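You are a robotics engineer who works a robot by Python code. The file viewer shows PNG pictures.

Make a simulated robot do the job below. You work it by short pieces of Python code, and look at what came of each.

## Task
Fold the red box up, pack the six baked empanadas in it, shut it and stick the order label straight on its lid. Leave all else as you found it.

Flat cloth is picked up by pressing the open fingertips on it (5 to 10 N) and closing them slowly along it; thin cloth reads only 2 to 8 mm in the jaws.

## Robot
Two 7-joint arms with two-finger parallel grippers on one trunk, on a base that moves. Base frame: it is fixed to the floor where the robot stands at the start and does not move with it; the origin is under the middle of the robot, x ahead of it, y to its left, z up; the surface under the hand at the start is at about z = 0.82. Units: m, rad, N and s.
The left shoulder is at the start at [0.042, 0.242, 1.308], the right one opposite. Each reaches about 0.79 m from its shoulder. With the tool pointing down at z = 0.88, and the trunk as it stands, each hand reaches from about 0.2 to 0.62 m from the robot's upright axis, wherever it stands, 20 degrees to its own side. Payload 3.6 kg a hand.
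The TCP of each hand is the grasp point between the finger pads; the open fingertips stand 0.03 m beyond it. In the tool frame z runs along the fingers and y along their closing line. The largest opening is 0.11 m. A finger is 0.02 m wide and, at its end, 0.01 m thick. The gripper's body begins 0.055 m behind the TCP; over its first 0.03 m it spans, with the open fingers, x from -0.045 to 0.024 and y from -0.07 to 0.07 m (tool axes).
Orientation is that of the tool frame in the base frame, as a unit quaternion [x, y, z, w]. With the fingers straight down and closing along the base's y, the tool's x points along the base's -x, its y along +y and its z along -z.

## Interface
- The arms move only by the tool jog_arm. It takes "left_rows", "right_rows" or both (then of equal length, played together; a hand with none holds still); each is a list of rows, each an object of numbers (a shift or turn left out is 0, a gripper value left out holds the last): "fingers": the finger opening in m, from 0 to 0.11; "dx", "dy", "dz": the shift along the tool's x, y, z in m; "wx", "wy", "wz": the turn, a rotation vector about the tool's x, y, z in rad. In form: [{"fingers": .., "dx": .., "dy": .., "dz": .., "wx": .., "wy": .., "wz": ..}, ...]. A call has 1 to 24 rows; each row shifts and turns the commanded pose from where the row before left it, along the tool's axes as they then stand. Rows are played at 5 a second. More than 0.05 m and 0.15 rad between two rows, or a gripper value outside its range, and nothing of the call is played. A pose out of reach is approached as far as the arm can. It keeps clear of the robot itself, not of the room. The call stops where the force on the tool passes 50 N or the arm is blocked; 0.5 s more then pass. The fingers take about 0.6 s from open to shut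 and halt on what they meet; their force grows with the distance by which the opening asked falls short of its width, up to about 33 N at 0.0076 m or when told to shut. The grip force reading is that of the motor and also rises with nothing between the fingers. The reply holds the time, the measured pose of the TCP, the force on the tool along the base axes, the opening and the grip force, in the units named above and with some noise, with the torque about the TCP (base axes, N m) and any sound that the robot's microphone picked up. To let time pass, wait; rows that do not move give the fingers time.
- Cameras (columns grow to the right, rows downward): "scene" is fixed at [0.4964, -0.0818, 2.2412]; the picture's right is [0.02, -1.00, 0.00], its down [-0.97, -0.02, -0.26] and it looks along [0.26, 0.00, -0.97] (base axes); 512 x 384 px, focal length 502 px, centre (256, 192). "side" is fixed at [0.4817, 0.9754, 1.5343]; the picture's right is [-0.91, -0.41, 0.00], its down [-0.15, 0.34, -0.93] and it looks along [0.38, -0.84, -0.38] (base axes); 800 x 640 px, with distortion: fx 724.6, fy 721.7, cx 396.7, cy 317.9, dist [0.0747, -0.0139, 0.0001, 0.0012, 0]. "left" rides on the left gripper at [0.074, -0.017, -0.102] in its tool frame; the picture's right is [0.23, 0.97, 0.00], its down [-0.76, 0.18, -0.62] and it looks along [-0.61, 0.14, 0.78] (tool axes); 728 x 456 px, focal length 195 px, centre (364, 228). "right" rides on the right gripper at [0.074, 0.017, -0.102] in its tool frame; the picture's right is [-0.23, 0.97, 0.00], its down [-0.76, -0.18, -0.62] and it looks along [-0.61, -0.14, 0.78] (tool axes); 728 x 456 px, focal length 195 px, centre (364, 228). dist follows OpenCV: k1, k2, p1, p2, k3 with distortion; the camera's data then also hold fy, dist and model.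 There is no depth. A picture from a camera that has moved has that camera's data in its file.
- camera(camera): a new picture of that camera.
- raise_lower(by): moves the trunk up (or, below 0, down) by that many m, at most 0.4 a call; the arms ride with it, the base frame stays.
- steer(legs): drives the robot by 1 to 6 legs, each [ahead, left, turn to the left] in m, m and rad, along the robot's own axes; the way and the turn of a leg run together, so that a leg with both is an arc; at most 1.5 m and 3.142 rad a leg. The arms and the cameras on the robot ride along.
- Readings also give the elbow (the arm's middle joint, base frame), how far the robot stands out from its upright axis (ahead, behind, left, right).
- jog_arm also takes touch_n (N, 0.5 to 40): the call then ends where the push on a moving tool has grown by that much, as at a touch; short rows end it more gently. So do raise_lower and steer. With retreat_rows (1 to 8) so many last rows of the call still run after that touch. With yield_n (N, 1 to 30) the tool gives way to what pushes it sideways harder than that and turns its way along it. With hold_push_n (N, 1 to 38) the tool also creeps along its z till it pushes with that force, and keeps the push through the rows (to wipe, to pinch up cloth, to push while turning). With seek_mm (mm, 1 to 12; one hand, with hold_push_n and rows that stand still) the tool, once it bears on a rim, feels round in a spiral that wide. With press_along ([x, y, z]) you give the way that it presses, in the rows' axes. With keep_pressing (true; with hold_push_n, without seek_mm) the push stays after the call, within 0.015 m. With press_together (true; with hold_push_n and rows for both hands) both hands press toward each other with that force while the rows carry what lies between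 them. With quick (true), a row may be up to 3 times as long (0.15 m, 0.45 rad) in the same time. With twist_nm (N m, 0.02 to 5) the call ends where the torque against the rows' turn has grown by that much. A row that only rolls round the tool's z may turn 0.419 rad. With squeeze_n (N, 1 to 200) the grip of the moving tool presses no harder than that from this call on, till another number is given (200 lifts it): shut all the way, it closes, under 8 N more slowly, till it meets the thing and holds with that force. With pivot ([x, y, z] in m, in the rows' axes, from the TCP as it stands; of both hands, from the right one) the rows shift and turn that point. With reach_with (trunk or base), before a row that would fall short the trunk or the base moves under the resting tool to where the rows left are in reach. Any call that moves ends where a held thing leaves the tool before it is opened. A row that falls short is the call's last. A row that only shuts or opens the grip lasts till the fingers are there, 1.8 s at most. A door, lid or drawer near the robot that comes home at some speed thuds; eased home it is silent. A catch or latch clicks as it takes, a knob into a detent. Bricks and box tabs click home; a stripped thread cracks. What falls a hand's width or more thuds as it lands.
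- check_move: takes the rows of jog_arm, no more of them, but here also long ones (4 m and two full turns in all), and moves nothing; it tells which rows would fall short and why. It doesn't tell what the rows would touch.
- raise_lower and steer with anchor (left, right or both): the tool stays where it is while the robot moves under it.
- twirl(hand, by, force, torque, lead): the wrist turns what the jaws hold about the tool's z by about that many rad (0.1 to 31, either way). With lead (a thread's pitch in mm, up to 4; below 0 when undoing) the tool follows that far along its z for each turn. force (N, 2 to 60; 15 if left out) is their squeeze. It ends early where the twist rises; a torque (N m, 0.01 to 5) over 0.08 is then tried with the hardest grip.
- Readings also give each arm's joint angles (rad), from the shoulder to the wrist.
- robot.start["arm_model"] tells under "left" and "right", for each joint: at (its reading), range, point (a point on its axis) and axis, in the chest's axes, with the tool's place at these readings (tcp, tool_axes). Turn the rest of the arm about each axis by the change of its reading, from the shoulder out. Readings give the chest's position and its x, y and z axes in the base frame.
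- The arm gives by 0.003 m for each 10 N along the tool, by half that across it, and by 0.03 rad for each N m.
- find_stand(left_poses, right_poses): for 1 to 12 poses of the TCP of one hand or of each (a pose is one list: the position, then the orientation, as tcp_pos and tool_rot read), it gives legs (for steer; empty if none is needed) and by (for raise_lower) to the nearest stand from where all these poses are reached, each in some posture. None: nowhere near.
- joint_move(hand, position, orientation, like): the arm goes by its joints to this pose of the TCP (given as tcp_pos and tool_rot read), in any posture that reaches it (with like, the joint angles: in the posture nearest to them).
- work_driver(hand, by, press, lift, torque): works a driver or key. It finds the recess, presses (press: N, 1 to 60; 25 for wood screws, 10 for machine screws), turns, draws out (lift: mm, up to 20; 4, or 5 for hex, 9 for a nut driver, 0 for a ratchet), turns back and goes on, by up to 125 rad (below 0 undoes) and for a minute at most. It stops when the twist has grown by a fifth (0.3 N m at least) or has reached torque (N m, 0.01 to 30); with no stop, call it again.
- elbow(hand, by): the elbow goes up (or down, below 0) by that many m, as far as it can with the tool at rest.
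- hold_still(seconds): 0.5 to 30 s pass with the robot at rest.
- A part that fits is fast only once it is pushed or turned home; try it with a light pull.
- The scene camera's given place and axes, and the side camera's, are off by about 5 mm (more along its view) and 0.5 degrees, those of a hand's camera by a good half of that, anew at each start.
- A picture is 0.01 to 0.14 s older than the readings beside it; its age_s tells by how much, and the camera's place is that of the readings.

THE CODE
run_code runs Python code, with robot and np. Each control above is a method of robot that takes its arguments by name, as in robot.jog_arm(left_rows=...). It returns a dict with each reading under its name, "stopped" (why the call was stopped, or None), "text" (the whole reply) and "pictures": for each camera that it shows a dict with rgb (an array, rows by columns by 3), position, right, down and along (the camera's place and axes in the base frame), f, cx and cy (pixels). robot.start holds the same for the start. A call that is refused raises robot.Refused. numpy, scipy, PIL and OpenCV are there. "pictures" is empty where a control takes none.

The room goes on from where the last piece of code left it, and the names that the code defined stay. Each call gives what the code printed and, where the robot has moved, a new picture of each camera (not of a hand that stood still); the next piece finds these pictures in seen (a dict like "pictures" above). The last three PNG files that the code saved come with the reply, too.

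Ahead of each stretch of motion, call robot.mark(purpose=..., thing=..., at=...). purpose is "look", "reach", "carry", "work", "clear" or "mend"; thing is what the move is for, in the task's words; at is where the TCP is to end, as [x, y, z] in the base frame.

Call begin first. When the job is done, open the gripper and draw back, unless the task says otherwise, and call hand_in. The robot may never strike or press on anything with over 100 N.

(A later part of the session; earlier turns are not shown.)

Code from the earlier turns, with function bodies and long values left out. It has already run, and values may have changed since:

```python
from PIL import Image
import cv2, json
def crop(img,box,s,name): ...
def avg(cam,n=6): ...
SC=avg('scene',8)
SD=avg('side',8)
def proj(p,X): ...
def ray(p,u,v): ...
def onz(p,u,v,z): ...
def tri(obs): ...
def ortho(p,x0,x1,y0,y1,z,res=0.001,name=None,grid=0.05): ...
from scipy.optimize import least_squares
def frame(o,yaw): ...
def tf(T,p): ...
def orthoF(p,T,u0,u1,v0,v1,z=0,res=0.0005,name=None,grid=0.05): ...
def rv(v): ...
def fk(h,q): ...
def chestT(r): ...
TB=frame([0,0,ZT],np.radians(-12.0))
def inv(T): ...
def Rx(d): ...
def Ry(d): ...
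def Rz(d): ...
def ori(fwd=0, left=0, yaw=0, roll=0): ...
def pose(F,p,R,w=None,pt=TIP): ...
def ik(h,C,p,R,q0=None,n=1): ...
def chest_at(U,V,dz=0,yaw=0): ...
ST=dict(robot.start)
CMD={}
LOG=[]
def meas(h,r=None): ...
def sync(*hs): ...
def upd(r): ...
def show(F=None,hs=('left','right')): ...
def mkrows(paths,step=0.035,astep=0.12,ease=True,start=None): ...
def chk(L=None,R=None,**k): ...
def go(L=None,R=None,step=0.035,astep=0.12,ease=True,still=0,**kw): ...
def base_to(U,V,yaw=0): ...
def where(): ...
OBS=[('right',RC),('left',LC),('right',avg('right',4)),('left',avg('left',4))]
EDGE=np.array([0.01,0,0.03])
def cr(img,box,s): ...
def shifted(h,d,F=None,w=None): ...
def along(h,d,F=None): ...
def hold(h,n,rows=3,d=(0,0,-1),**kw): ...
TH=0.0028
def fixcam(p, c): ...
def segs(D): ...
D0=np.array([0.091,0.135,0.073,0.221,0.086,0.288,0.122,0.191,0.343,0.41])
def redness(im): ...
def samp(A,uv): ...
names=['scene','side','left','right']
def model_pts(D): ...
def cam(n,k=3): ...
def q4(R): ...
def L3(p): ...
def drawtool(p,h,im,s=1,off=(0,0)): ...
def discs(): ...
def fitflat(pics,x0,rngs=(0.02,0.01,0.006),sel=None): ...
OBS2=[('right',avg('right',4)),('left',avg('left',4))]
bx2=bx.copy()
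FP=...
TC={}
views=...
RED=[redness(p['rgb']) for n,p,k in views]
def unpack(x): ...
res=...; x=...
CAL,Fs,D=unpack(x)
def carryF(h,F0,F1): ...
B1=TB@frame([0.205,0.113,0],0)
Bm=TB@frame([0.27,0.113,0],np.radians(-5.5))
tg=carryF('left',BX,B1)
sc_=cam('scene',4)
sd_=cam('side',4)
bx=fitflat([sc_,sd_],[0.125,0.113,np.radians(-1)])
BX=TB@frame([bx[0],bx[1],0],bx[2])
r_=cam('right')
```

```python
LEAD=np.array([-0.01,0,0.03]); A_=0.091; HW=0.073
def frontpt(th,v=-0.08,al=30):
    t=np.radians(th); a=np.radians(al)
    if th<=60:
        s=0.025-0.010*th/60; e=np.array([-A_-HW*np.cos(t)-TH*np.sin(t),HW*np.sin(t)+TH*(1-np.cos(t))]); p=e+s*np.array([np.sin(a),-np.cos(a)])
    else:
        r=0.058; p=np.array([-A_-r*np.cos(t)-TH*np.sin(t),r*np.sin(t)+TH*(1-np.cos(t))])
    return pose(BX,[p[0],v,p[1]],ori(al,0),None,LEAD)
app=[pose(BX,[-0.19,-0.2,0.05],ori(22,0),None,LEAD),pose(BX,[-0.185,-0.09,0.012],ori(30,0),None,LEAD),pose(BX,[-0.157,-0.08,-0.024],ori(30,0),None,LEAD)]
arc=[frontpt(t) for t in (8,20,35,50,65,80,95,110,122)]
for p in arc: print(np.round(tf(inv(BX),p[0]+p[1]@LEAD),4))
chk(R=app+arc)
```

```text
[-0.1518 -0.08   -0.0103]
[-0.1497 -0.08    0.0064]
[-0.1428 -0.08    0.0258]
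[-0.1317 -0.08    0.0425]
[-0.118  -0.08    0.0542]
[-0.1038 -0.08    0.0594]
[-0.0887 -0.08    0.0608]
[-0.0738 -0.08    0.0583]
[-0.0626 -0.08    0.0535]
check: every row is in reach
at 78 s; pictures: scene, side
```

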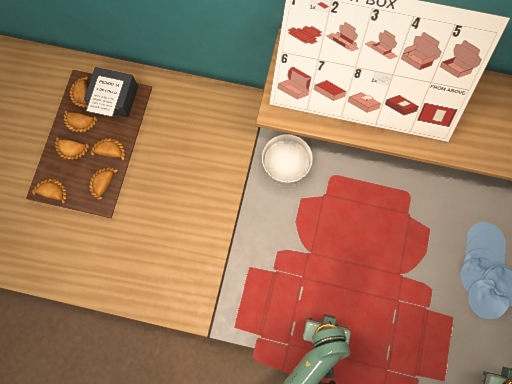

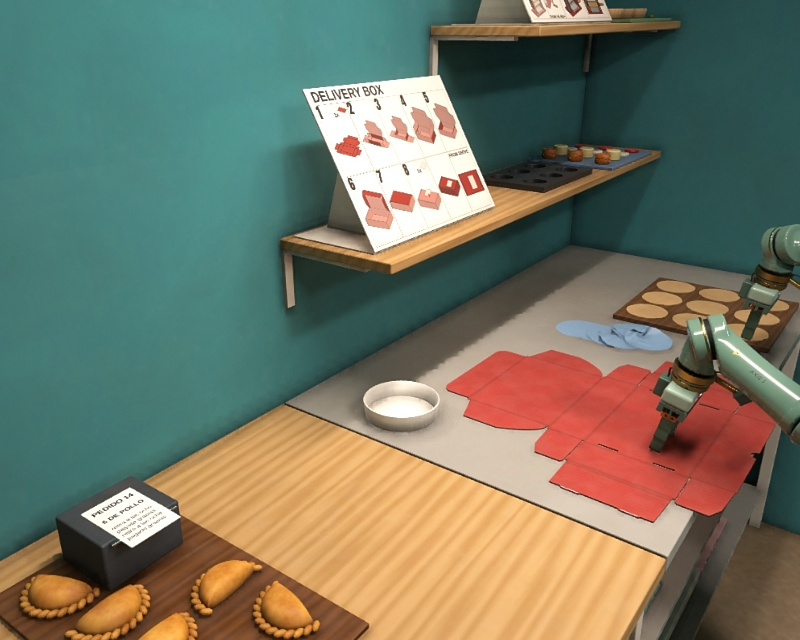

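```python
robot.mark(purpose='reach',thing='front wall of the red box',at=L3(app[-1][0]))
go(R=app,step=[0.04,0.035,0.02]); show(BX,['right'])
robot.mark(purpose='work',thing='front wall of the red box',at=L3(arc[-1][0]))
go(R=arc,step=0.012,still=3); show(BX)
```

```text
right tip [-0.166  -0.0805 -0.0297] z [ 0.5   0.   -0.87] err [-0.3 -0.6 -0.7] 0.005 F [ 0.4  0.4 -0.4] T [ 0.    0.   -0.04] w 0.0001 g 23.5 q [ 0.19  0.3  -1.02  1.97  0.35 -1.82  1.63]
t 81.9 stopped None ["right joints allow a turn about the tool's z of: [1.571, -5.934]"]
left tip [-0.0179  0.0551  0.006 ] z [ 0.23  0.01 -0.97] err [ 2.6 -1.8 -0.2] 0.002 F [ 2.5 -0.   3.8] T [-0.01 -0.09  0.03] w 0.0602 g 0.1 q [ 0.48 -0.1  -0.43  1.48  0.65 -2.04  1.13]
right tip [-0.0704 -0.08    0.0467] z [ 0.5   0.   -0.87] err [ 1.  -0.  -1.8] 0.005 F [-1.8 -1.  -2.7] T [-0.06  0.1  -0.01] w 0.0001 g 22.5 q [ 0.38  0.16 -0.8   1.92  0.62 -2.03  1.5 ]
t 85.4 stopped None ["right joints allow a turn about the tool's z of: [1.047, -5.585]"]
at 85 s; pictures: scene, right, side
```

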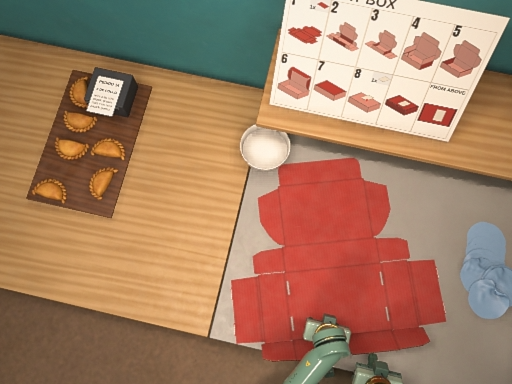

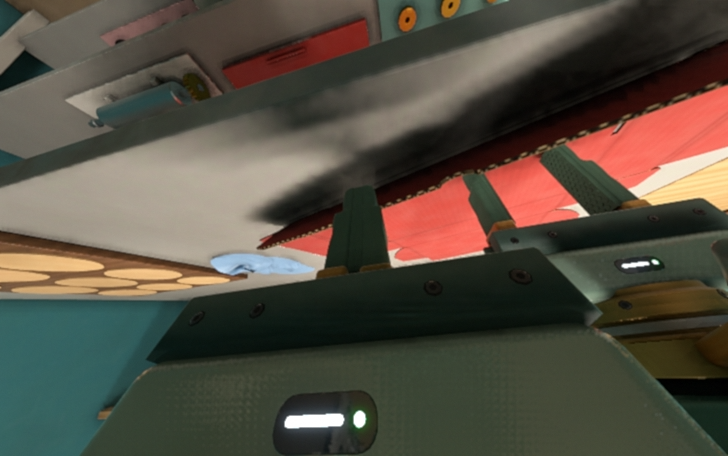

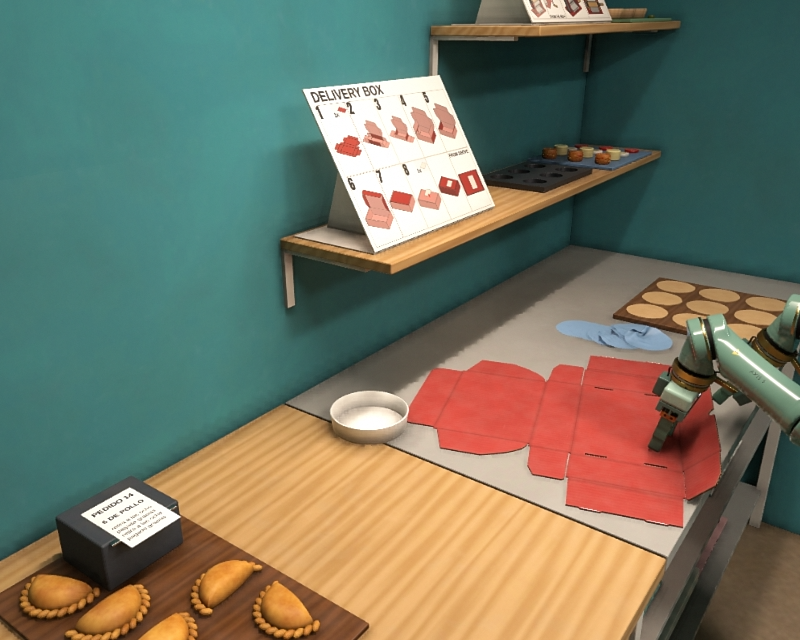

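```python
sc_=cam('scene',4); sd_=cam('side',4)
bx=fitflat([sc_,sd_],[0.165,0.125,np.radians(18)],rngs=(0.03,0.015,0.008,0.006),sel=lambda P:P[:,0]>-0.092); BX=TB@frame([bx[0],bx[1],0],bx[2]); show(BX)
orthoF(sc_,TB,-0.05,0.72,-0.25,0.6,0,0.0008,'a.png'); crop(sd_['rgb'],(310,340,790,540),2.8,'b.png'); crop(cam('left')['rgb'],(0,0,728,300),1.8,'c.png')
print(LOG[-3]);print(LOG[-2])
```

```text
fit [0.178  0.1423] 18.5 [87, 81] 0.08
left tip [-0.0581  0.0482  0.006 ] z [ 0.22 -0.07 -0.97] err [ 1.8 -2.5 -0.2] 0.002 F [ 2.3 -0.9  3.8] T [-0.04 -0.09  0.03] w 0.0602 g 0.1 q [ 0.48 -0.1  -0.43  1.48  0.65 -2.04  1.13]
right tip [-0.1528 -0.0616  0.0467] z [ 0.47 -0.16 -0.87] err [ 0.9 -0.4 -1.8] 0.005 F [-2.1 -0.4 -2.7] T [-0.03  0.11 -0.01] w 0.0001 g 22.5 q [ 0.38  0.16 -0.8   1.92  0.62 -2.03  1.5 ]
t 85.4 stopped None ["right joints allow a turn about the tool's z of: [1.047, -5.585]"]
t: 78.2
left_tcp_pos: [0.5079, -0.2633, 0.8554]
left_tool_rot: [0.103, 0.988, -0.012, 0.117]
left_ft_force: [-1.1, 0.0, 14.0]
left_ft_torque: [0.01, 0.07, 0.03]
left_width: 0.0601
left_gripper_force: 0.0
left_joint angles: [0.478, -0.101, -0.431, 1.48, 0.656, -2.044, 1.126]
left_elbow: [0.2451, -0.0815, 0.9821]
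right_tcp_pos: [0.3849, -0.6789, 0.9153]
right_tool_rot: [0.105, 0.991, -0.01, 0.085]
right_ft_force: [-0.5, 0.1, 0.4]
right_ft_torque: [0.01, -0.02, -0.01]
right_width: 0.0001
right_gripper_force: 23.1
right_joint angles: [0.426, 0.73, -0.302, 1.789, 1.459, -2.091, 1.086]
right_elbow: [0.0697, -0.6991, 1.0423]
trunk travel left (down, up): [-0.372, 0.391]
robot x, y, heading: [0.0109, -0.2328, -0.212]
stands out: [0.522, 0.302, 0.3, 0.52]
chest position: [0.0423, -0.2403, 1.2583]
chest axes: [[0.9744, -0.2064, -0.0895], [0.2072, 0.9783, 0.0002], [0.0875, -0.0188, 0.996]]
t: 81.9
left_tcp_pos: [0.5099, -0.2651, 0.8552]
left_tool_rot: [0.103, 0.988, -0.012, 0.117]
left_ft_force: [0.0, 1.0, 2.7]
left_ft_torque: [-0.01, 0.05, -0.02]
left_width: 0.0602
left_gripper_force: 0.1
left_joint angles: [0.478, -0.103, -0.429, 1.48, 0.656, -2.046, 1.124]
left_elbow: [0.2405, -0.0806, 0.9812]
right_tcp_pos: [0.3274, -0.3625, 0.8163]
right_tool_rot: [0.107, 0.96, -0.029, 0.257]
right_ft_force: [0.5, 0.3, -0.4]
right_ft_torque: [0.0, 0.0, -0.04]
right_width: 0.0001
right_gripper_force: 23.5
right_joint angles: [0.187, 0.295, -1.019, 1.97, 0.354, -1.824, 1.634]
right_elbow: [0.0405, -0.5576, 0.9559]
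right joints allow a turn about the tool's z of: [1.571, -5.934]
trunk travel left (down, up): [-0.372, 0.391]
robot x, y, heading: [0.0113, -0.2329, -0.212]
stands out: [0.524, 0.302, 0.3, 0.376]
chest position: [0.0447, -0.2386, 1.2595]
chest axes: [[0.9743, -0.2063, -0.0906], [0.2072, 0.9783, 0.0], [0.0886, -0.0188, 0.9959]]
at 85 s; pictures: a.png, b.png, c.png
```

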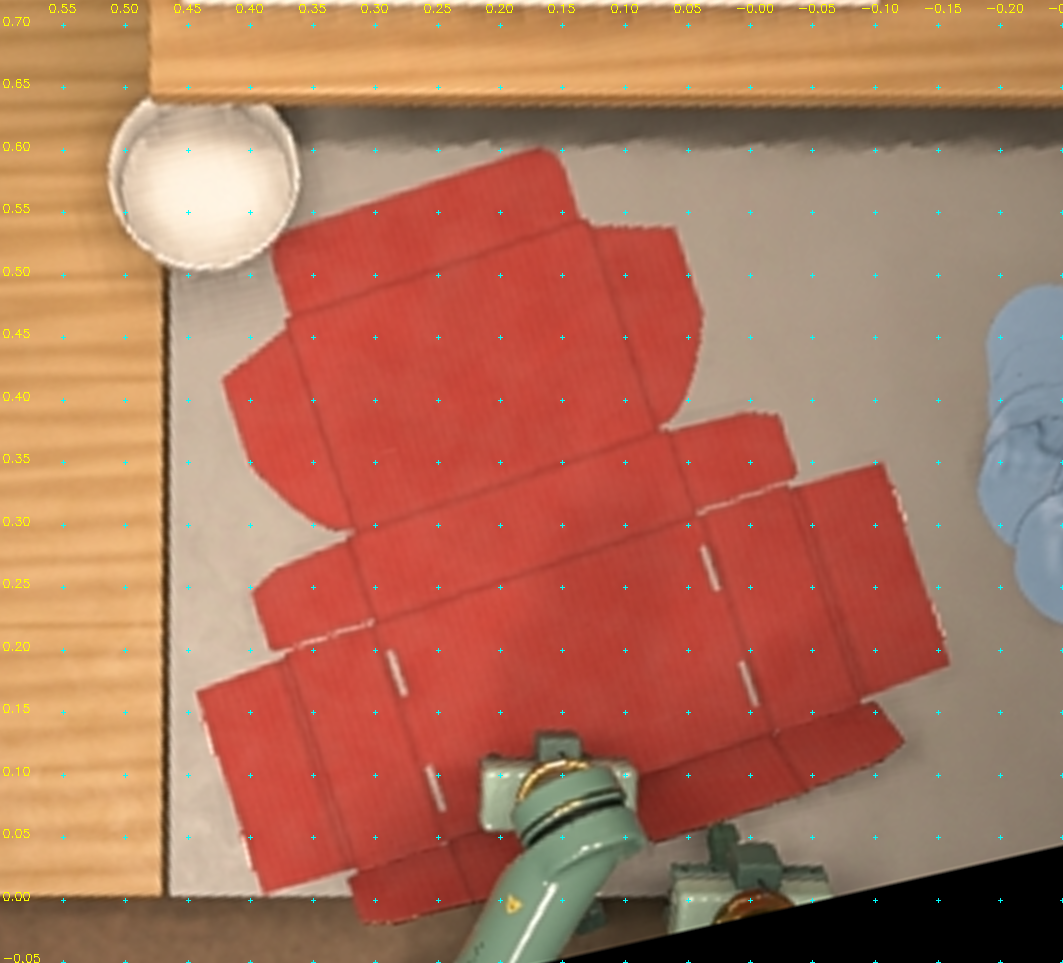

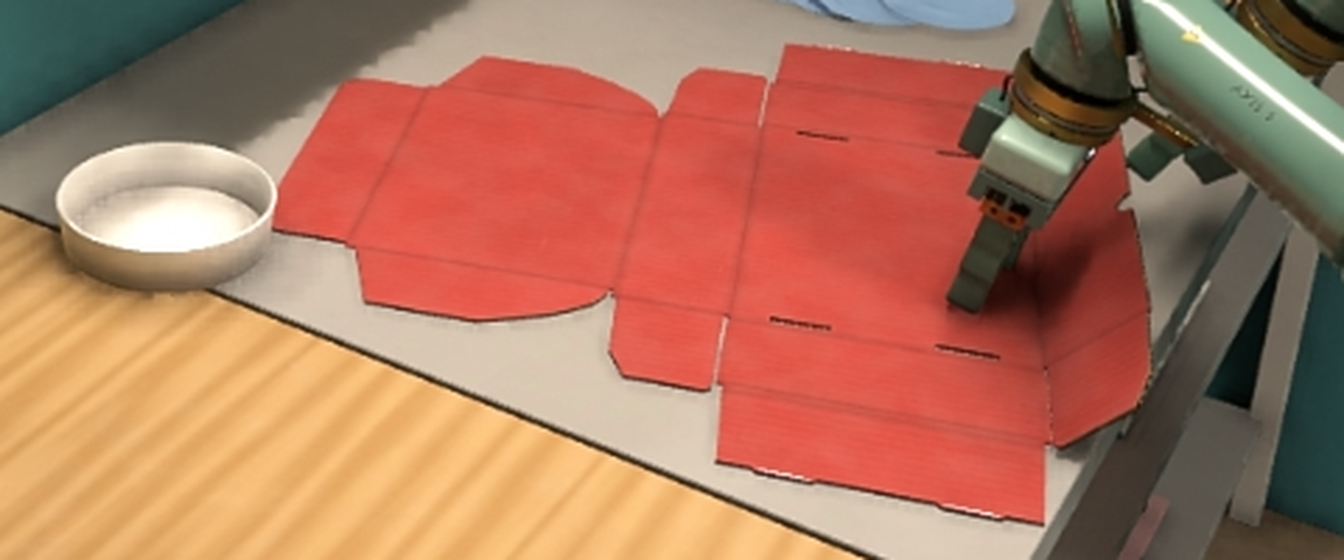

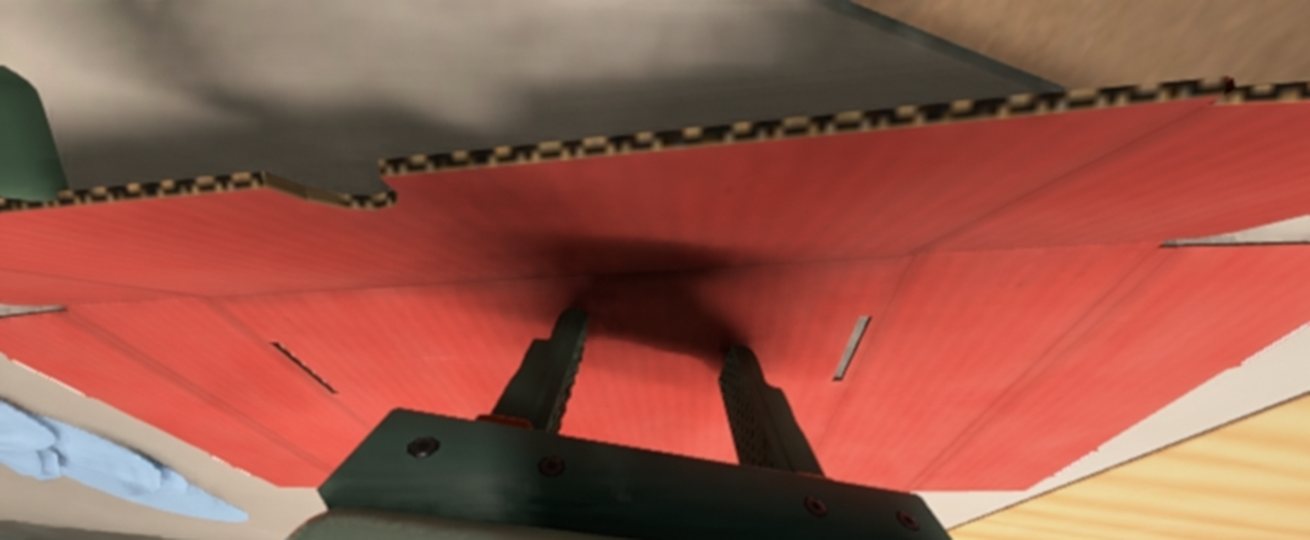

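```python
sync()
tg=pose(BX,[-0.02,0.055,0.010],ori(13,0),0.09,EDGE)
robot.mark(purpose='mend',thing='red box',at=L3(tg[0]))
go(R=[shifted('right',[-0.02,-0.005,0.015],BX)],step=0.012)
Rw=pose(TB,[-0.03,-0.06,0.085],ori(28,0),None,LEAD)
go(L=[shifted('left',[0.01,0,0.016],BX,0.09),tg],R=[shifted('right',[-0.02,-0.03,0.012],TB),Rw],step=0.03); sync('right')
go(L=[shifted('left',[0,0,-0.014])],step=0.004,ease=False,touch_n=4); hold('left',16,2,keep_pressing=True); show()
sc_=cam('scene',4); sd_=cam('side',4)
bx=fitflat([sc_,sd_],bx,sel=lambda P:P[:,0]>-0.092); BX=TB@frame([bx[0],bx[1],0],bx[2])
crop(sd_['rgb'],(560,340,800,540),5,'a.png')
```

```text
left tip [0.1513 0.194  0.0053] z [ 0.22  0.07 -0.97] err [0. 0. 0.] 0.0 F [-0.7  1.9 15.4] T [ 0.11  0.06 -0.02] w 0.0901 g 0.2 q [ 0.61 -0.15 -0.34  1.25  0.54 -1.97  1.32]
right tip [-0.0416 -0.0597  0.0807] z [ 0.47  0.   -0.88] err [-0.2 -0.1  1.3] 0.002 F [0.5 0.7 0.6] T [-0.    0.01  0.02] w 0.0001 g 23.4 q [ 0.08  0.39 -0.62  2.41  0.8  -2.24  1.52]
t 90.3 stopped None ["left joints allow a turn about the tool's z of: [4.712, -0.524]"]
fit [0.1785 0.1418] 18.58 [87, 79] 0.08
at 90 s; pictures: scene, right, left, side, a.png
```

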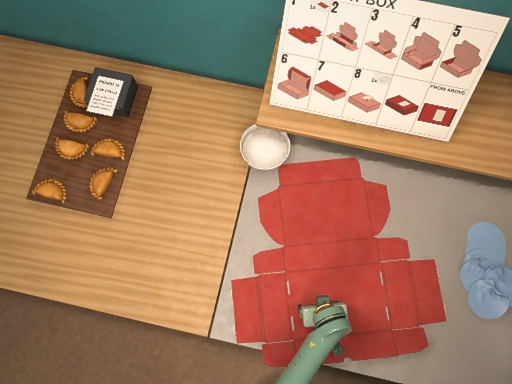

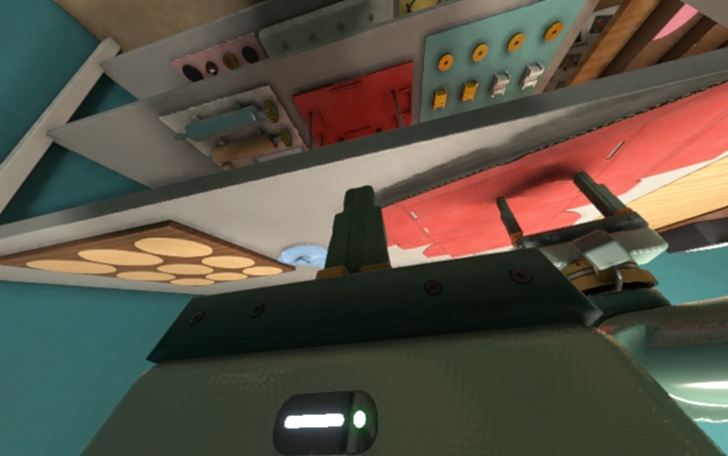

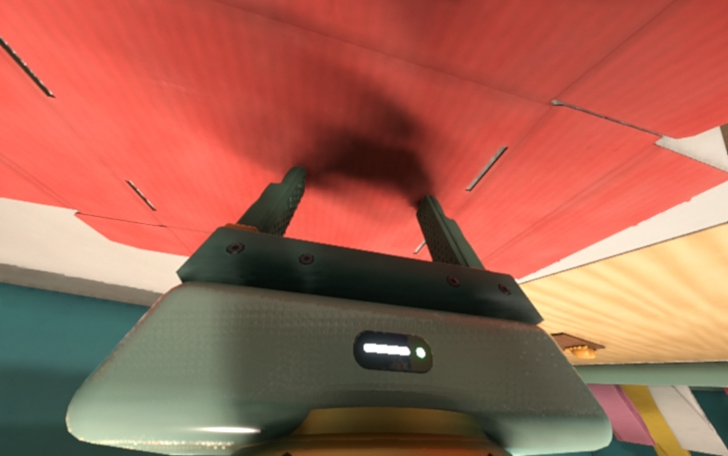

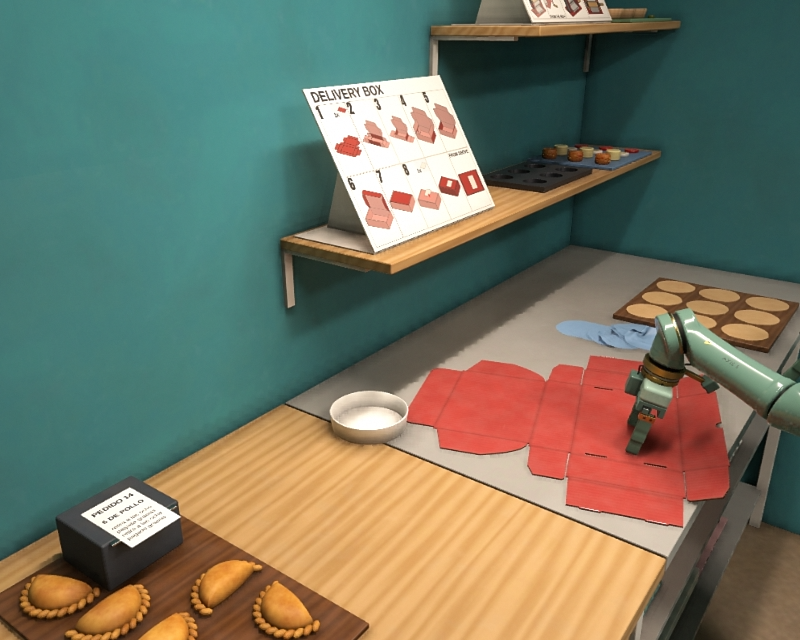

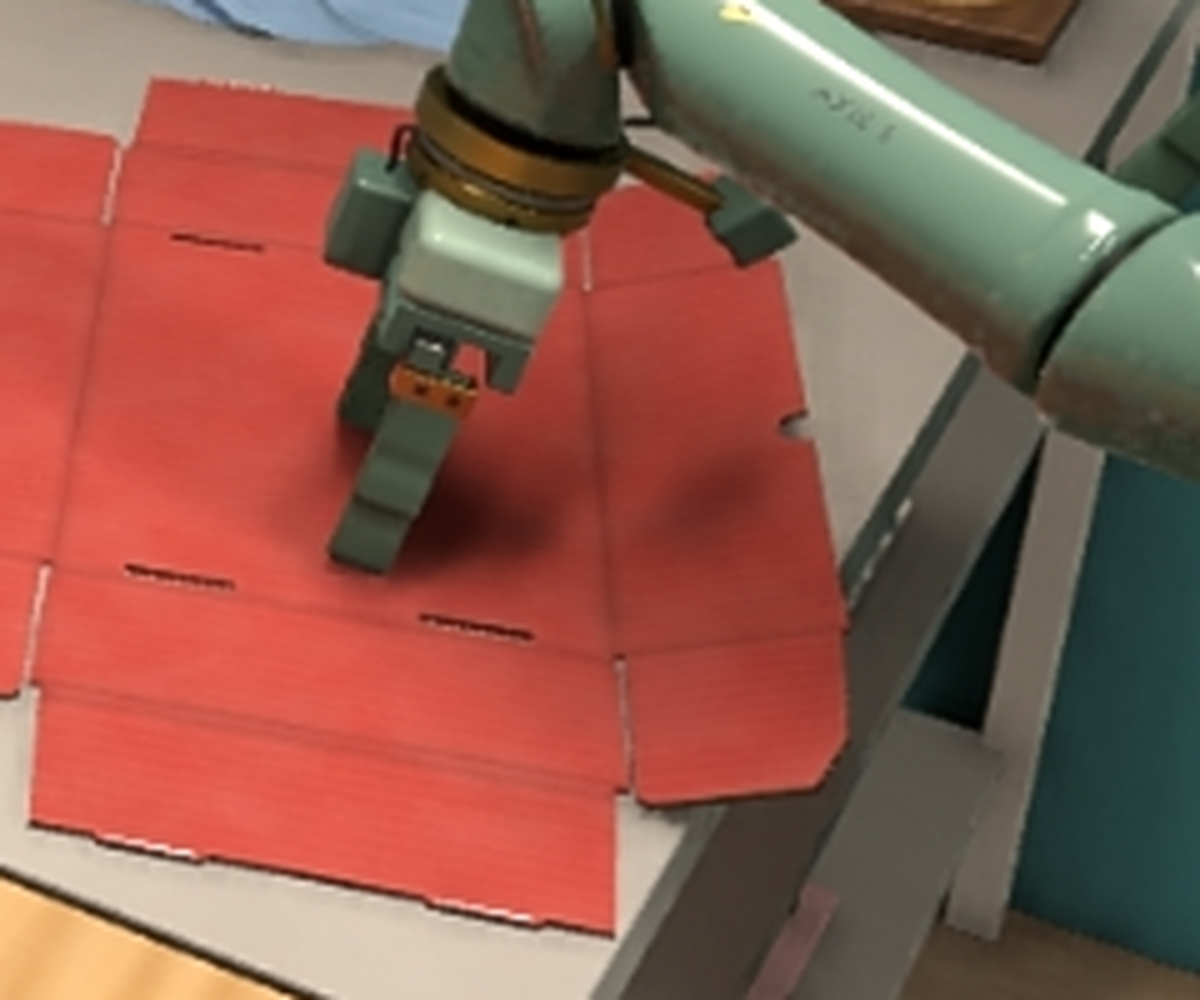

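```python
def H(o,ax,deg):
    T=np.eye(4); R=rv(np.array(ax,float)*np.radians(deg)); o=np.array([o[0],o[1],TH]); T[:3,:3]=R; T[:3,3]=o-R@o; return T
def poly(pts): return np.array([[a,b,TH] for a,b in pts])
ANG=dict(f=0,b=0,lid=0,tuck=0,efL=0,efR=0,ebL=0,ebR=0,wL=0,wR=0,oL=0,oR=0,rL=0,rR=0,iL=0,iR=0)
def panelT(A):
    a,b,h=0.091,0.135,0.073; T={'base':np.eye(4)}
    T['f']=H((-a,0),(0,1,0),A['f']); T['b']=H((a,0),(0,-1,0),A['b']); T['lid']=T['b']@H((a+h,0),(0,-1,0),A['lid']); T['tuck']=T['lid']@H((0.343,0),(0,-1,0),A['tuck'])
    for s,n in ((1,'L'),(-1,'R')):
        T['ef'+n]=T['f']@H((0,s*b),(s,0,0),A['ef'+n]); T['eb'+n]=T['b']@H((0,s*b),(s,0,0),A['eb'+n]); T['w'+n]=T['lid']@H((0,s*0.127),(s,0,0),A['w'+n])
        T['o'+n]=H((0,s*0.1375),(s,0,0),A['o'+n]); T['r'+n]=T['o'+n]@H((0,s*0.2115),(s,0,0),A['r'+n]); T['i'+n]=T['r'+n]@H((0,s*0.2185),(s,0,0),A['i'+n])
    return T
def shapes():
    a,b,h=0.091,0.135,0.073; S={'base':[(-a,-.1375),(a,-.1375),(a,.1375),(-a,.1375)],'f':[(-a,-b),(-a-h,-b),(-a-h,-.01),(-a-h+.01,0),(-a-h,.01),(-a-h,b),(-a,b)],'b':[(a,-b),(a+h,-b),(a+h,b),(a,b)],
    'lid':[(a+h,-.127),(.343,-.127),(.343,.127),(a+h,.127)],'tuck':[(.343,-.122),(.398,-.122),(.4105,-.108),(.4105,.108),(.398,.122),(.343,.122)]}
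    for s,n in ((1,'L'),(-1,'R')):
        for k,g in (('ef',-1),('eb',1)): S[k+n]=[(g*.094,s*b),(g*.094,s*.218),(g*.098,s*.222),(g*.146,s*.222),(g*.157,s*.198),(g*.162,s*b)]
        S['w'+n]=[(.166,s*.127),(.175,s*.147),(.195,s*.164),(.243,s*.1907),(.317,s*.1907),(.339,s*.127)]
        S['o'+n]=[(-.093,s*.1375),(-.093,s*.2115),(.093,s*.2115),(.093,s*.1375)]; S['r'+n]=[(-.088,s*.2115),(-.088,s*.2185),(.088,s*.2185),(.088,s*.2115)]
        S['i'+n]=[(-.088,s*.2185),(-.085,s*.2888),(.085,s*.2888),(.088,s*.2185)]
    return {k:poly(v) for k,v in S.items()}
SH=shapes()
def overlay(p,A=None,F=None,box=None,s=2,name=None,only=None):
    A=A or ANG; F=BX if F is None else F; box=box or (0,0,p['rgb'].shape[1],p['rgb'].shape[0]); im=cr(p['rgb'],box,s).copy(); T=panelT(A)
    for k,P_ in SH.items():
        if only and k not in only: continue
        W=tf(F@T[k],P_); W=np.vstack([W,W[:1]]); W=np.vstack([np.linspace(W[i],W[i+1],8) for i in range(len(W)-1)])
        ok=((W-p['position'])@p['along'])>0.01; uv=np.clip((proj(p,W)-box[:2])*s,-5000,5000).round().astype(int)
        for i in range(len(W)-1):
            if ok[i] and ok[i+1]: cv2.line(im,tuple(map(int,uv[i])),tuple(map(int,uv[i+1])),(0,255,255),1)
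    if name: Image.fromarray(im).save(name)
    return im
def solve(keys,obs,A=None,F=None):
    # obs: (picture, panel, (u,v) flat coords, pixel)
    A=dict(A or ANG); F=BX if F is None else F
    def res(x):
        A.update(zip(keys,x)); T=panelT(A); return np.concatenate([proj(p,tf(F@T[k],[c[0],c[1],TH]))-np.array(px) for p,k,c,px in obs])
    s=least_squares(res,[A[k]+0.0 for k in keys]); res(s.x); print({k:round(A[k],1) for k in keys},np.round(s.fun,1)); return A
ANG=solve(['f'],[(sd_,'f',(-.164,.135),(560+848/5,340+628/5)),(sd_,'f',(-.164,-.135),(560+779/5,340+263/5))])
overlay(sd_,box=(380,330,800,540),s=3,name='a.png'); overlay(sc_,box=(220,140,470,384),s=4,name='b.png'); overlay(cam('left'),s=1.6,name='c.png');
```

```text
{'f': np.float64(20.1)} [ 0.4  0.4  0.  -0.6]
at 90 s; pictures: a.png, b.png, c.png
```

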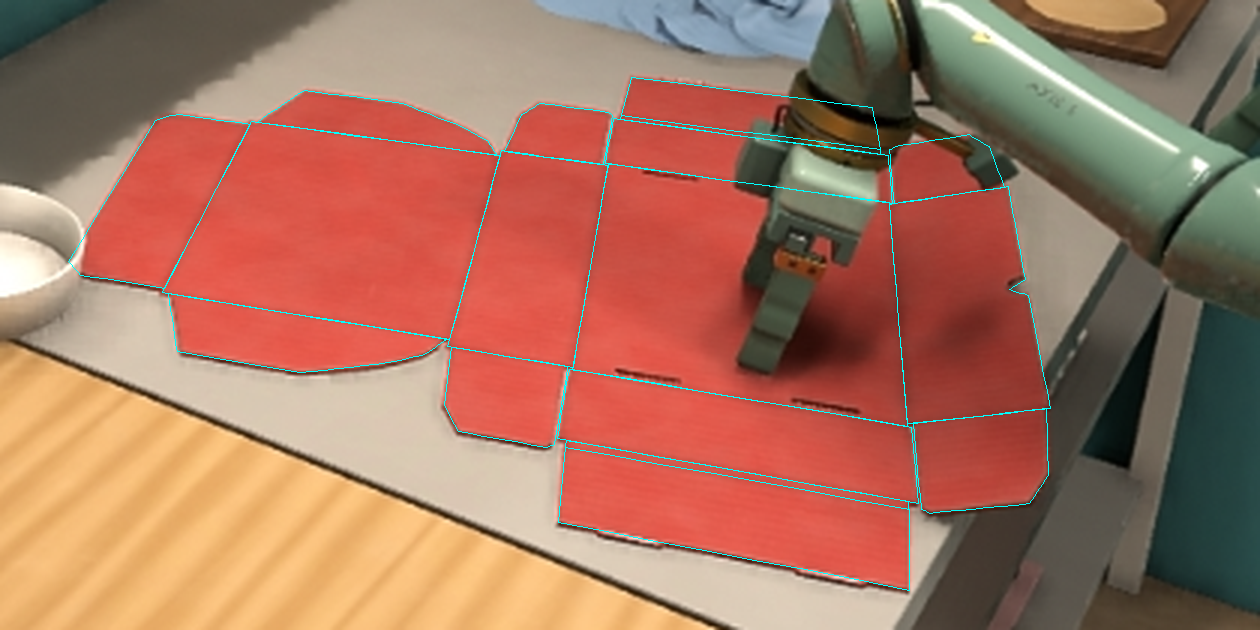

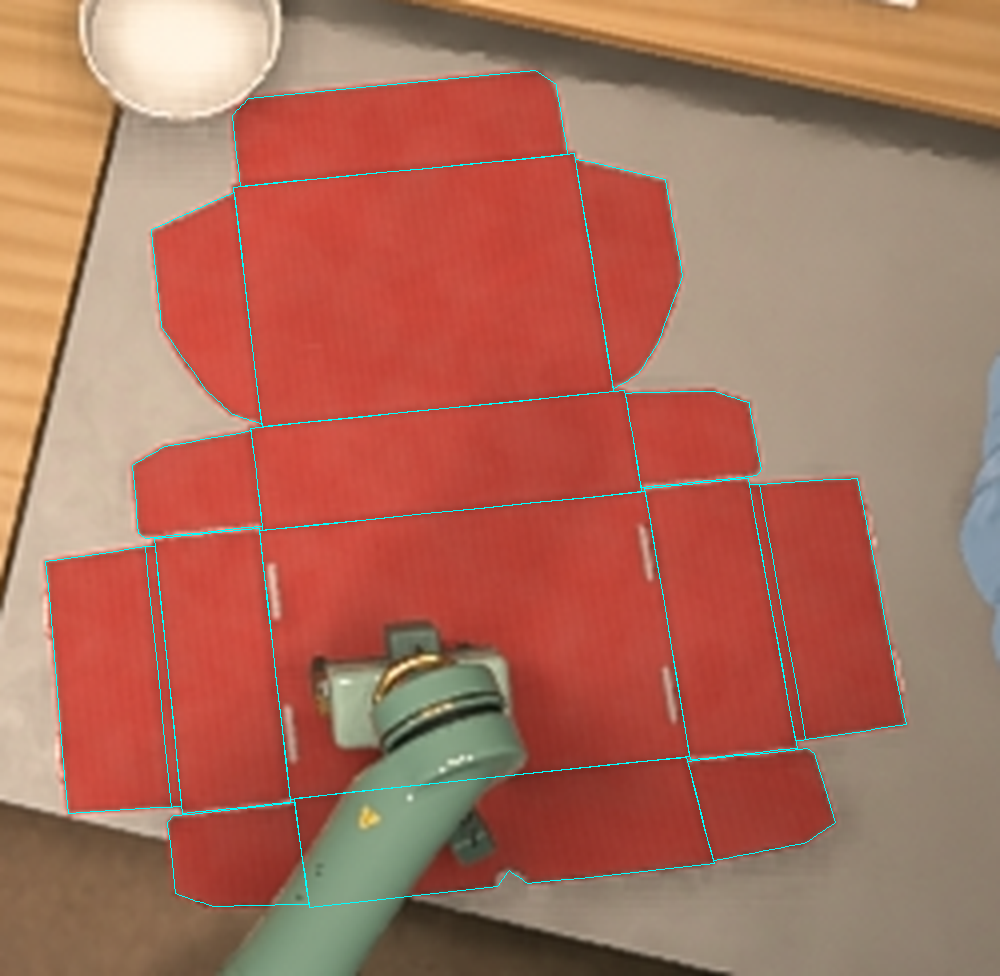

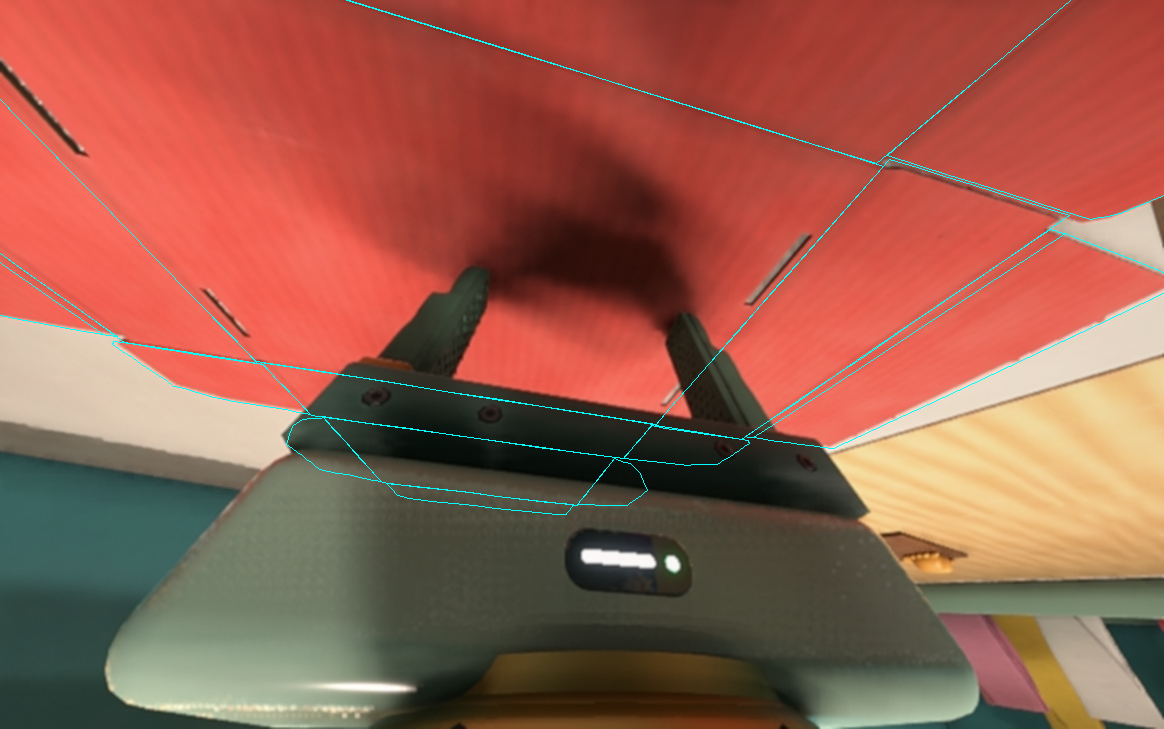

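```python
B1=TB@frame([0.145,0.105,0],np.radians(-1.5)); Bm=TB@frame([0.16,0.122,0],np.radians(8))
tg=carryF('left',BX,B1); robot.mark(purpose='mend',thing='red box',at=L3(tg[0]))
go(L=[carryF('left',BX,Bm),tg],step=0.01,astep=0.04,hold_push_n=16,press_along=along('left',[0,0,-1])); hold('left',26,3,keep_pressing=True); show(hs=['left'])
sc_=cam('scene',4); sd_=cam('side',4)
bx=fitflat([sc_,sd_],[0.145,0.105,0],sel=lambda P:P[:,0]>-0.092); BX=TB@frame([bx[0],bx[1],0],bx[2]); show(BX)
def frontpt(th,v=-0.085,al=30):
    t=np.radians(th); a=np.radians(al)
    if th<=60:
        s=0.018-0.003*th/60; e=np.array([-A_-HW*np.cos(t)-TH*np.sin(t),HW*np.sin(t)+TH*(1-np.cos(t))]); p=e+s*np.array([np.sin(a),-np.cos(a)])
    else:
        r=0.058; p=np.array([-A_-r*np.cos(t)-TH*np.sin(t),r*np.sin(t)+TH*(1-np.cos(t))])
    return pose(BX,[p[0],v,p[1]],ori(al,0),None,LEAD)
app=[pose(BX,[-0.185,-0.095,0.035],ori(30,0),None,LEAD),pose(BX,[-0.160,-0.085,0.014],ori(30,0),None,LEAD)]
arc=[frontpt(t) for t in (27,38,50,65,80,95,110,123)]
chk(R=app+arc)
```

```text
left tip [0.1378 0.1648 0.0049] z [ 0.23 -0.   -0.97] err [0. 0. 0.] 0.0 F [-0.4  6.3 24.6] T [0.09 0.09 0.32] w 0.09 g 0.1 q [ 0.59 -0.13 -0.42  1.3   0.63 -1.95  1.06]
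t 93.4 stopped None ["left joints allow a turn about the tool's z of: [4.538, -0.524]"]
fit [0.1448 0.1129] 2.9 [11, 10] 0.89
left tip [-0.0044  0.0523  0.0049] z [ 0.23 -0.01 -0.97] err [0. 0. 0.] 0.0 F [-0.1  6.4 24.6] T [0.1  0.09 0.32] w 0.09 g 0.1 q [ 0.59 -0.13 -0.42  1.3   0.63 -1.95  1.06]
right tip [-0.1953 -0.1625  0.0809] z [ 0.47 -0.02 -0.88] err [-0.6  0.2  1.4] 0.002 F [ 0.2 -0.1 -0.4] T [-0.01 -0.02 -0.01] w 0.0001 g 23.3 q [ 0.08  0.39 -0.62  2.41  0.8  -2.24  1.52]
t 93.4 stopped None ["left joints allow a turn about the tool's z of: [4.538, -0.524]"]
check: every row is in reach
at 93 s; pictures: scene, left, side
```

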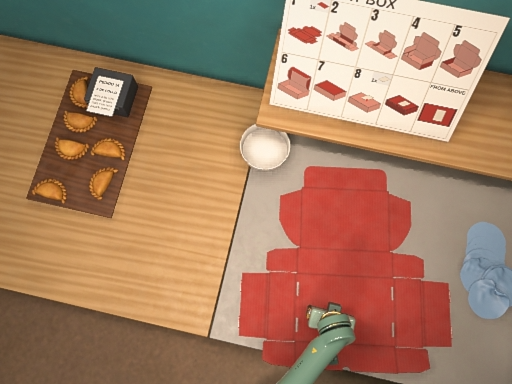

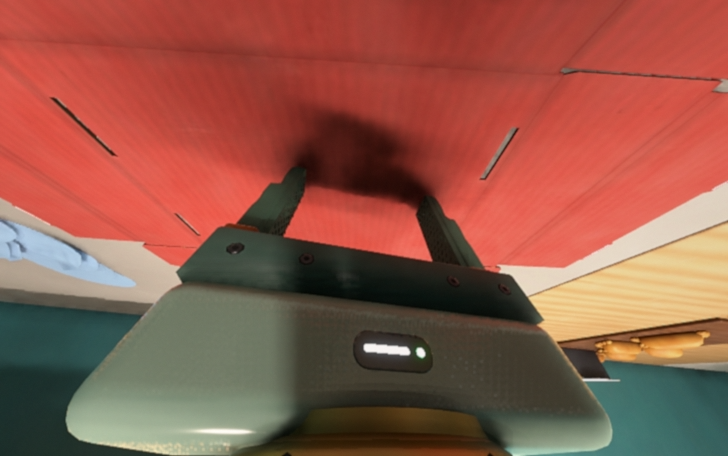

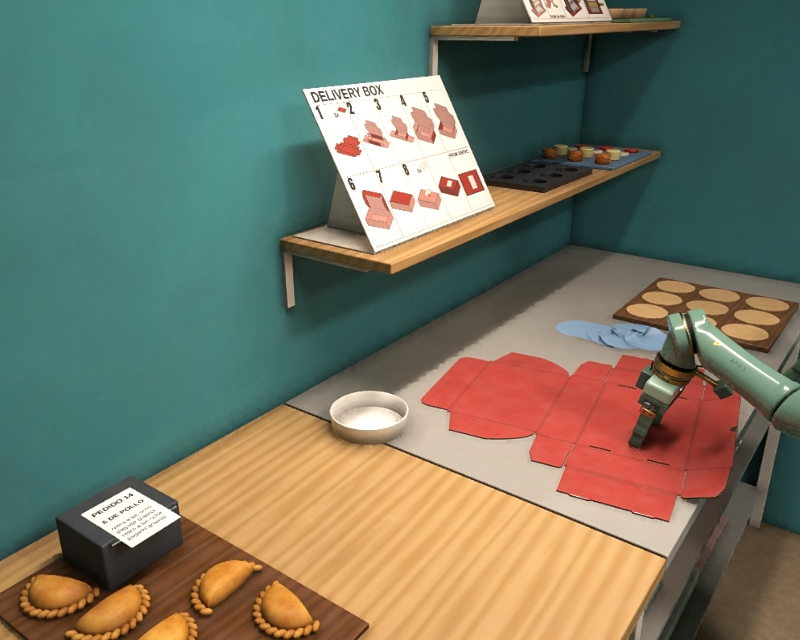

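```python
bx=fitflat([sc_,sd_],[0.15,0.11,np.radians(9.5)],rngs=(0.03,0.015,0.008,0.006),sel=lambda P:P[:,0]>-0.092); BX=TB@frame([bx[0],bx[1],0],bx[2]); show(BX)
app=[pose(BX,[-0.185,-0.095,0.035],ori(30,0,-5),None,LEAD),pose(BX,[-0.160,-0.085,0.014],ori(30,0),None,LEAD)]
arc=[frontpt(t) for t in (27,38,50,65,80,95,110,123)]
chk(R=app+arc); overlay(sd_,box=(380,330,800,540),s=3,name='a.png');
```

```text
fit [0.1601 0.1181] 9.92 [87, 77] 0.08
left tip [-0.0139  0.0499  0.0049] z [ 0.23 -0.04 -0.97] err [0. 0. 0.] 0.0 F [ 0.7  6.3 24.6] T [0.11 0.07 0.32] w 0.09 g 0.1 q [ 0.59 -0.13 -0.42  1.3   0.63 -1.95  1.06]
right tip [-0.2296 -0.1399  0.0809] z [ 0.47 -0.08 -0.88] err [-0.6  0.3  1.4] 0.002 F [ 0.2 -0.1 -0.4] T [-0.01 -0.02 -0.01] w 0.0001 g 23.3 q [ 0.08  0.39 -0.62  2.41  0.8  -2.24  1.52]
t 93.4 stopped None ["left joints allow a turn about the tool's z of: [4.538, -0.524]"]
check: every row is in reach
at 93 s; pictures: scene, side, a.png
```

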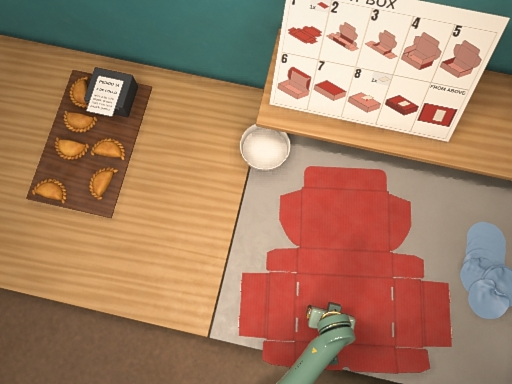

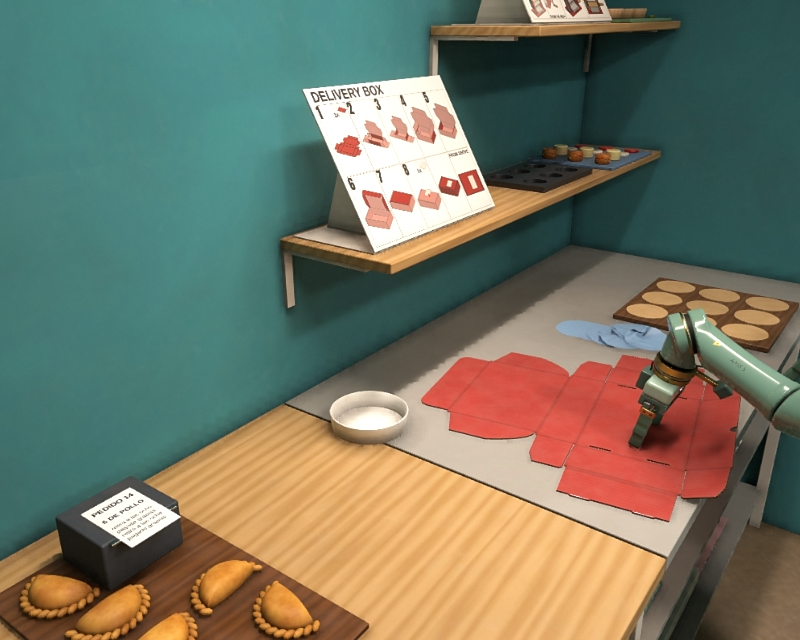

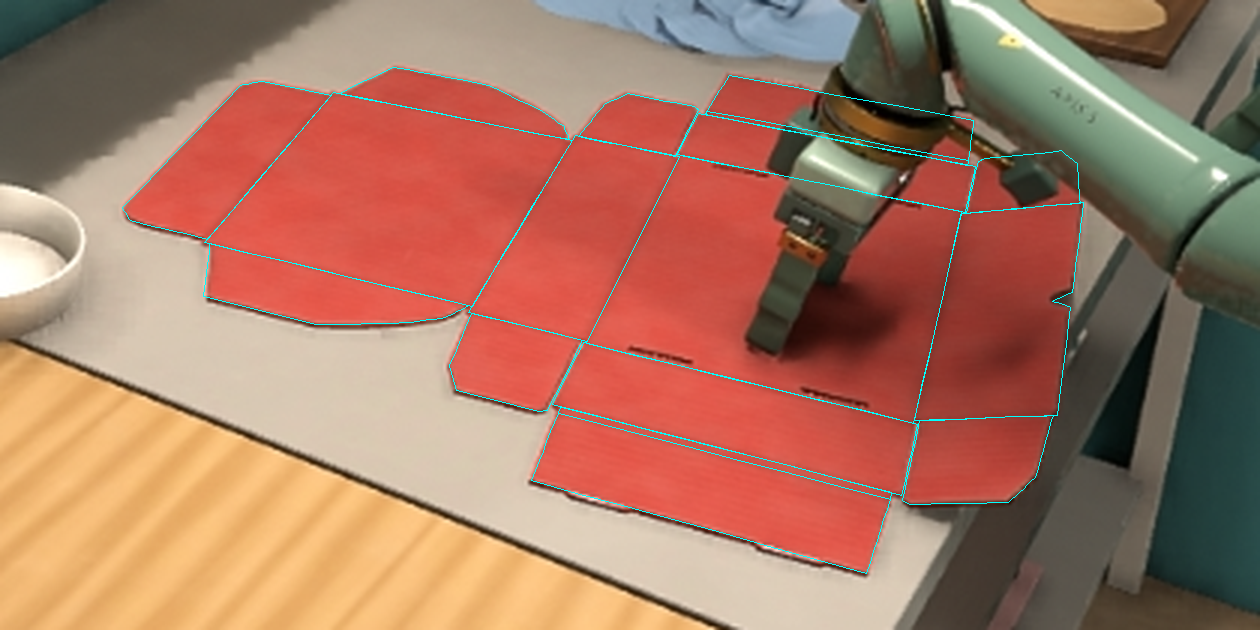

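```python
robot.mark(purpose='reach',thing='front wall of the red box',at=L3(app[-1][0]))
go(R=app,step=[0.035,0.02]); show(BX)
assert ST['left_ft_force'][2]>18
robot.mark(purpose='work',thing='front wall of the red box',at=L3(arc[-1][0]))
go(R=arc[:4],step=0.012); show(BX)
b2=fitflat([cam('scene',2)],bx,sel=lambda P:P[:,0]>-0.092)
if np.abs(b2-bx)[:2].max()<0.004 and abs(b2[2]-bx[2])<0.03:
    go(R=arc[4:],step=0.012,still=3); show(BX)
    sd_=cam('side'); bx=fitflat([cam('scene',2),sd_],bx,sel=lambda P:P[:,0]>-0.092); BX=TB@frame([bx[0],bx[1],0],bx[2]); ANG['f']=123
    overlay(sd_,box=(560,330,800,540),s=5,name='a.png')
```

```text
left tip [-0.0139  0.0499  0.0049] z [ 0.23 -0.04 -0.97] err [-0.1 -0.   0. ] 0.003 F [ 3.   8.3 26.5] T [0.04 0.01 0.31] w 0.09 g 0.1 q [ 0.59 -0.13 -0.42  1.3   0.63 -1.94  1.06]
right tip [-0.1704 -0.084   0.0108] z [ 0.5  -0.   -0.86] err [-1.8  1.   1.7] 0.003 F [ 0.2 -0.3  0.1] T [-0.03 -0.    0.02] w 0.0001 g 22.8 q [ 0.27  0.39 -0.86  2.05  0.58 -1.77  1.32]
t 94.9 stopped None ["right joints allow a turn about the tool's z of: [1.571, -5.585]"]
left tip [-0.0139  0.0497  0.005 ] z [ 0.23 -0.04 -0.97] err [-0.1 -0.2  0.1] 0.004 F [ 3.2  6.8 26.3] T [ 0.07 -0.01  0.32] w 0.09 g 0.0 q [ 0.59 -0.13 -0.42  1.3   0.63 -1.94  1.06]
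right tip [-0.1289 -0.0849  0.0501] z [ 0.5  -0.   -0.87] err [-2.1  0.1  0.9] 0.005 F [-5.  -0.1 -2.3] T [0.02 0.15 0.  ] w 0.0001 g 23.4 q [ 0.38  0.3  -0.78  2.01  0.73 -1.92  1.3 ]
t 96.5 stopped None ["right joints allow a turn about the tool's z of: [1.396, -5.411]"]
fit [0.16   0.1179] 9.98 [87] 0.09
left tip [-0.0139  0.0497  0.005 ] z [ 0.23 -0.04 -0.97] err [-0.1 -0.2  0.1] 0.004 F [ 3.8  6.9 25.5] T [0.07 0.   0.27] w 0.09 g 0.0 q [ 0.59 -0.13 -0.42  1.31  0.63 -1.94  1.06]
right tip [-0.073  -0.0844  0.0502] z [ 0.5  -0.   -0.87] err [-2.5  0.7  2.3] 0.003 F [-4.1 -1.9  0.1] T [-0.    0.09 -0.01] w 0.0001 g 23.1 q [ 0.52  0.25 -0.78  1.81  0.74 -1.82  1.23]
t 98.4 stopped None ["right joints allow a turn about the tool's z of: [1.396, -5.236]"]
fit [0.1602 0.118 ] 9.96 [87, 74] 0.08
at 98 s; pictures: scene, right, side, a.png
```

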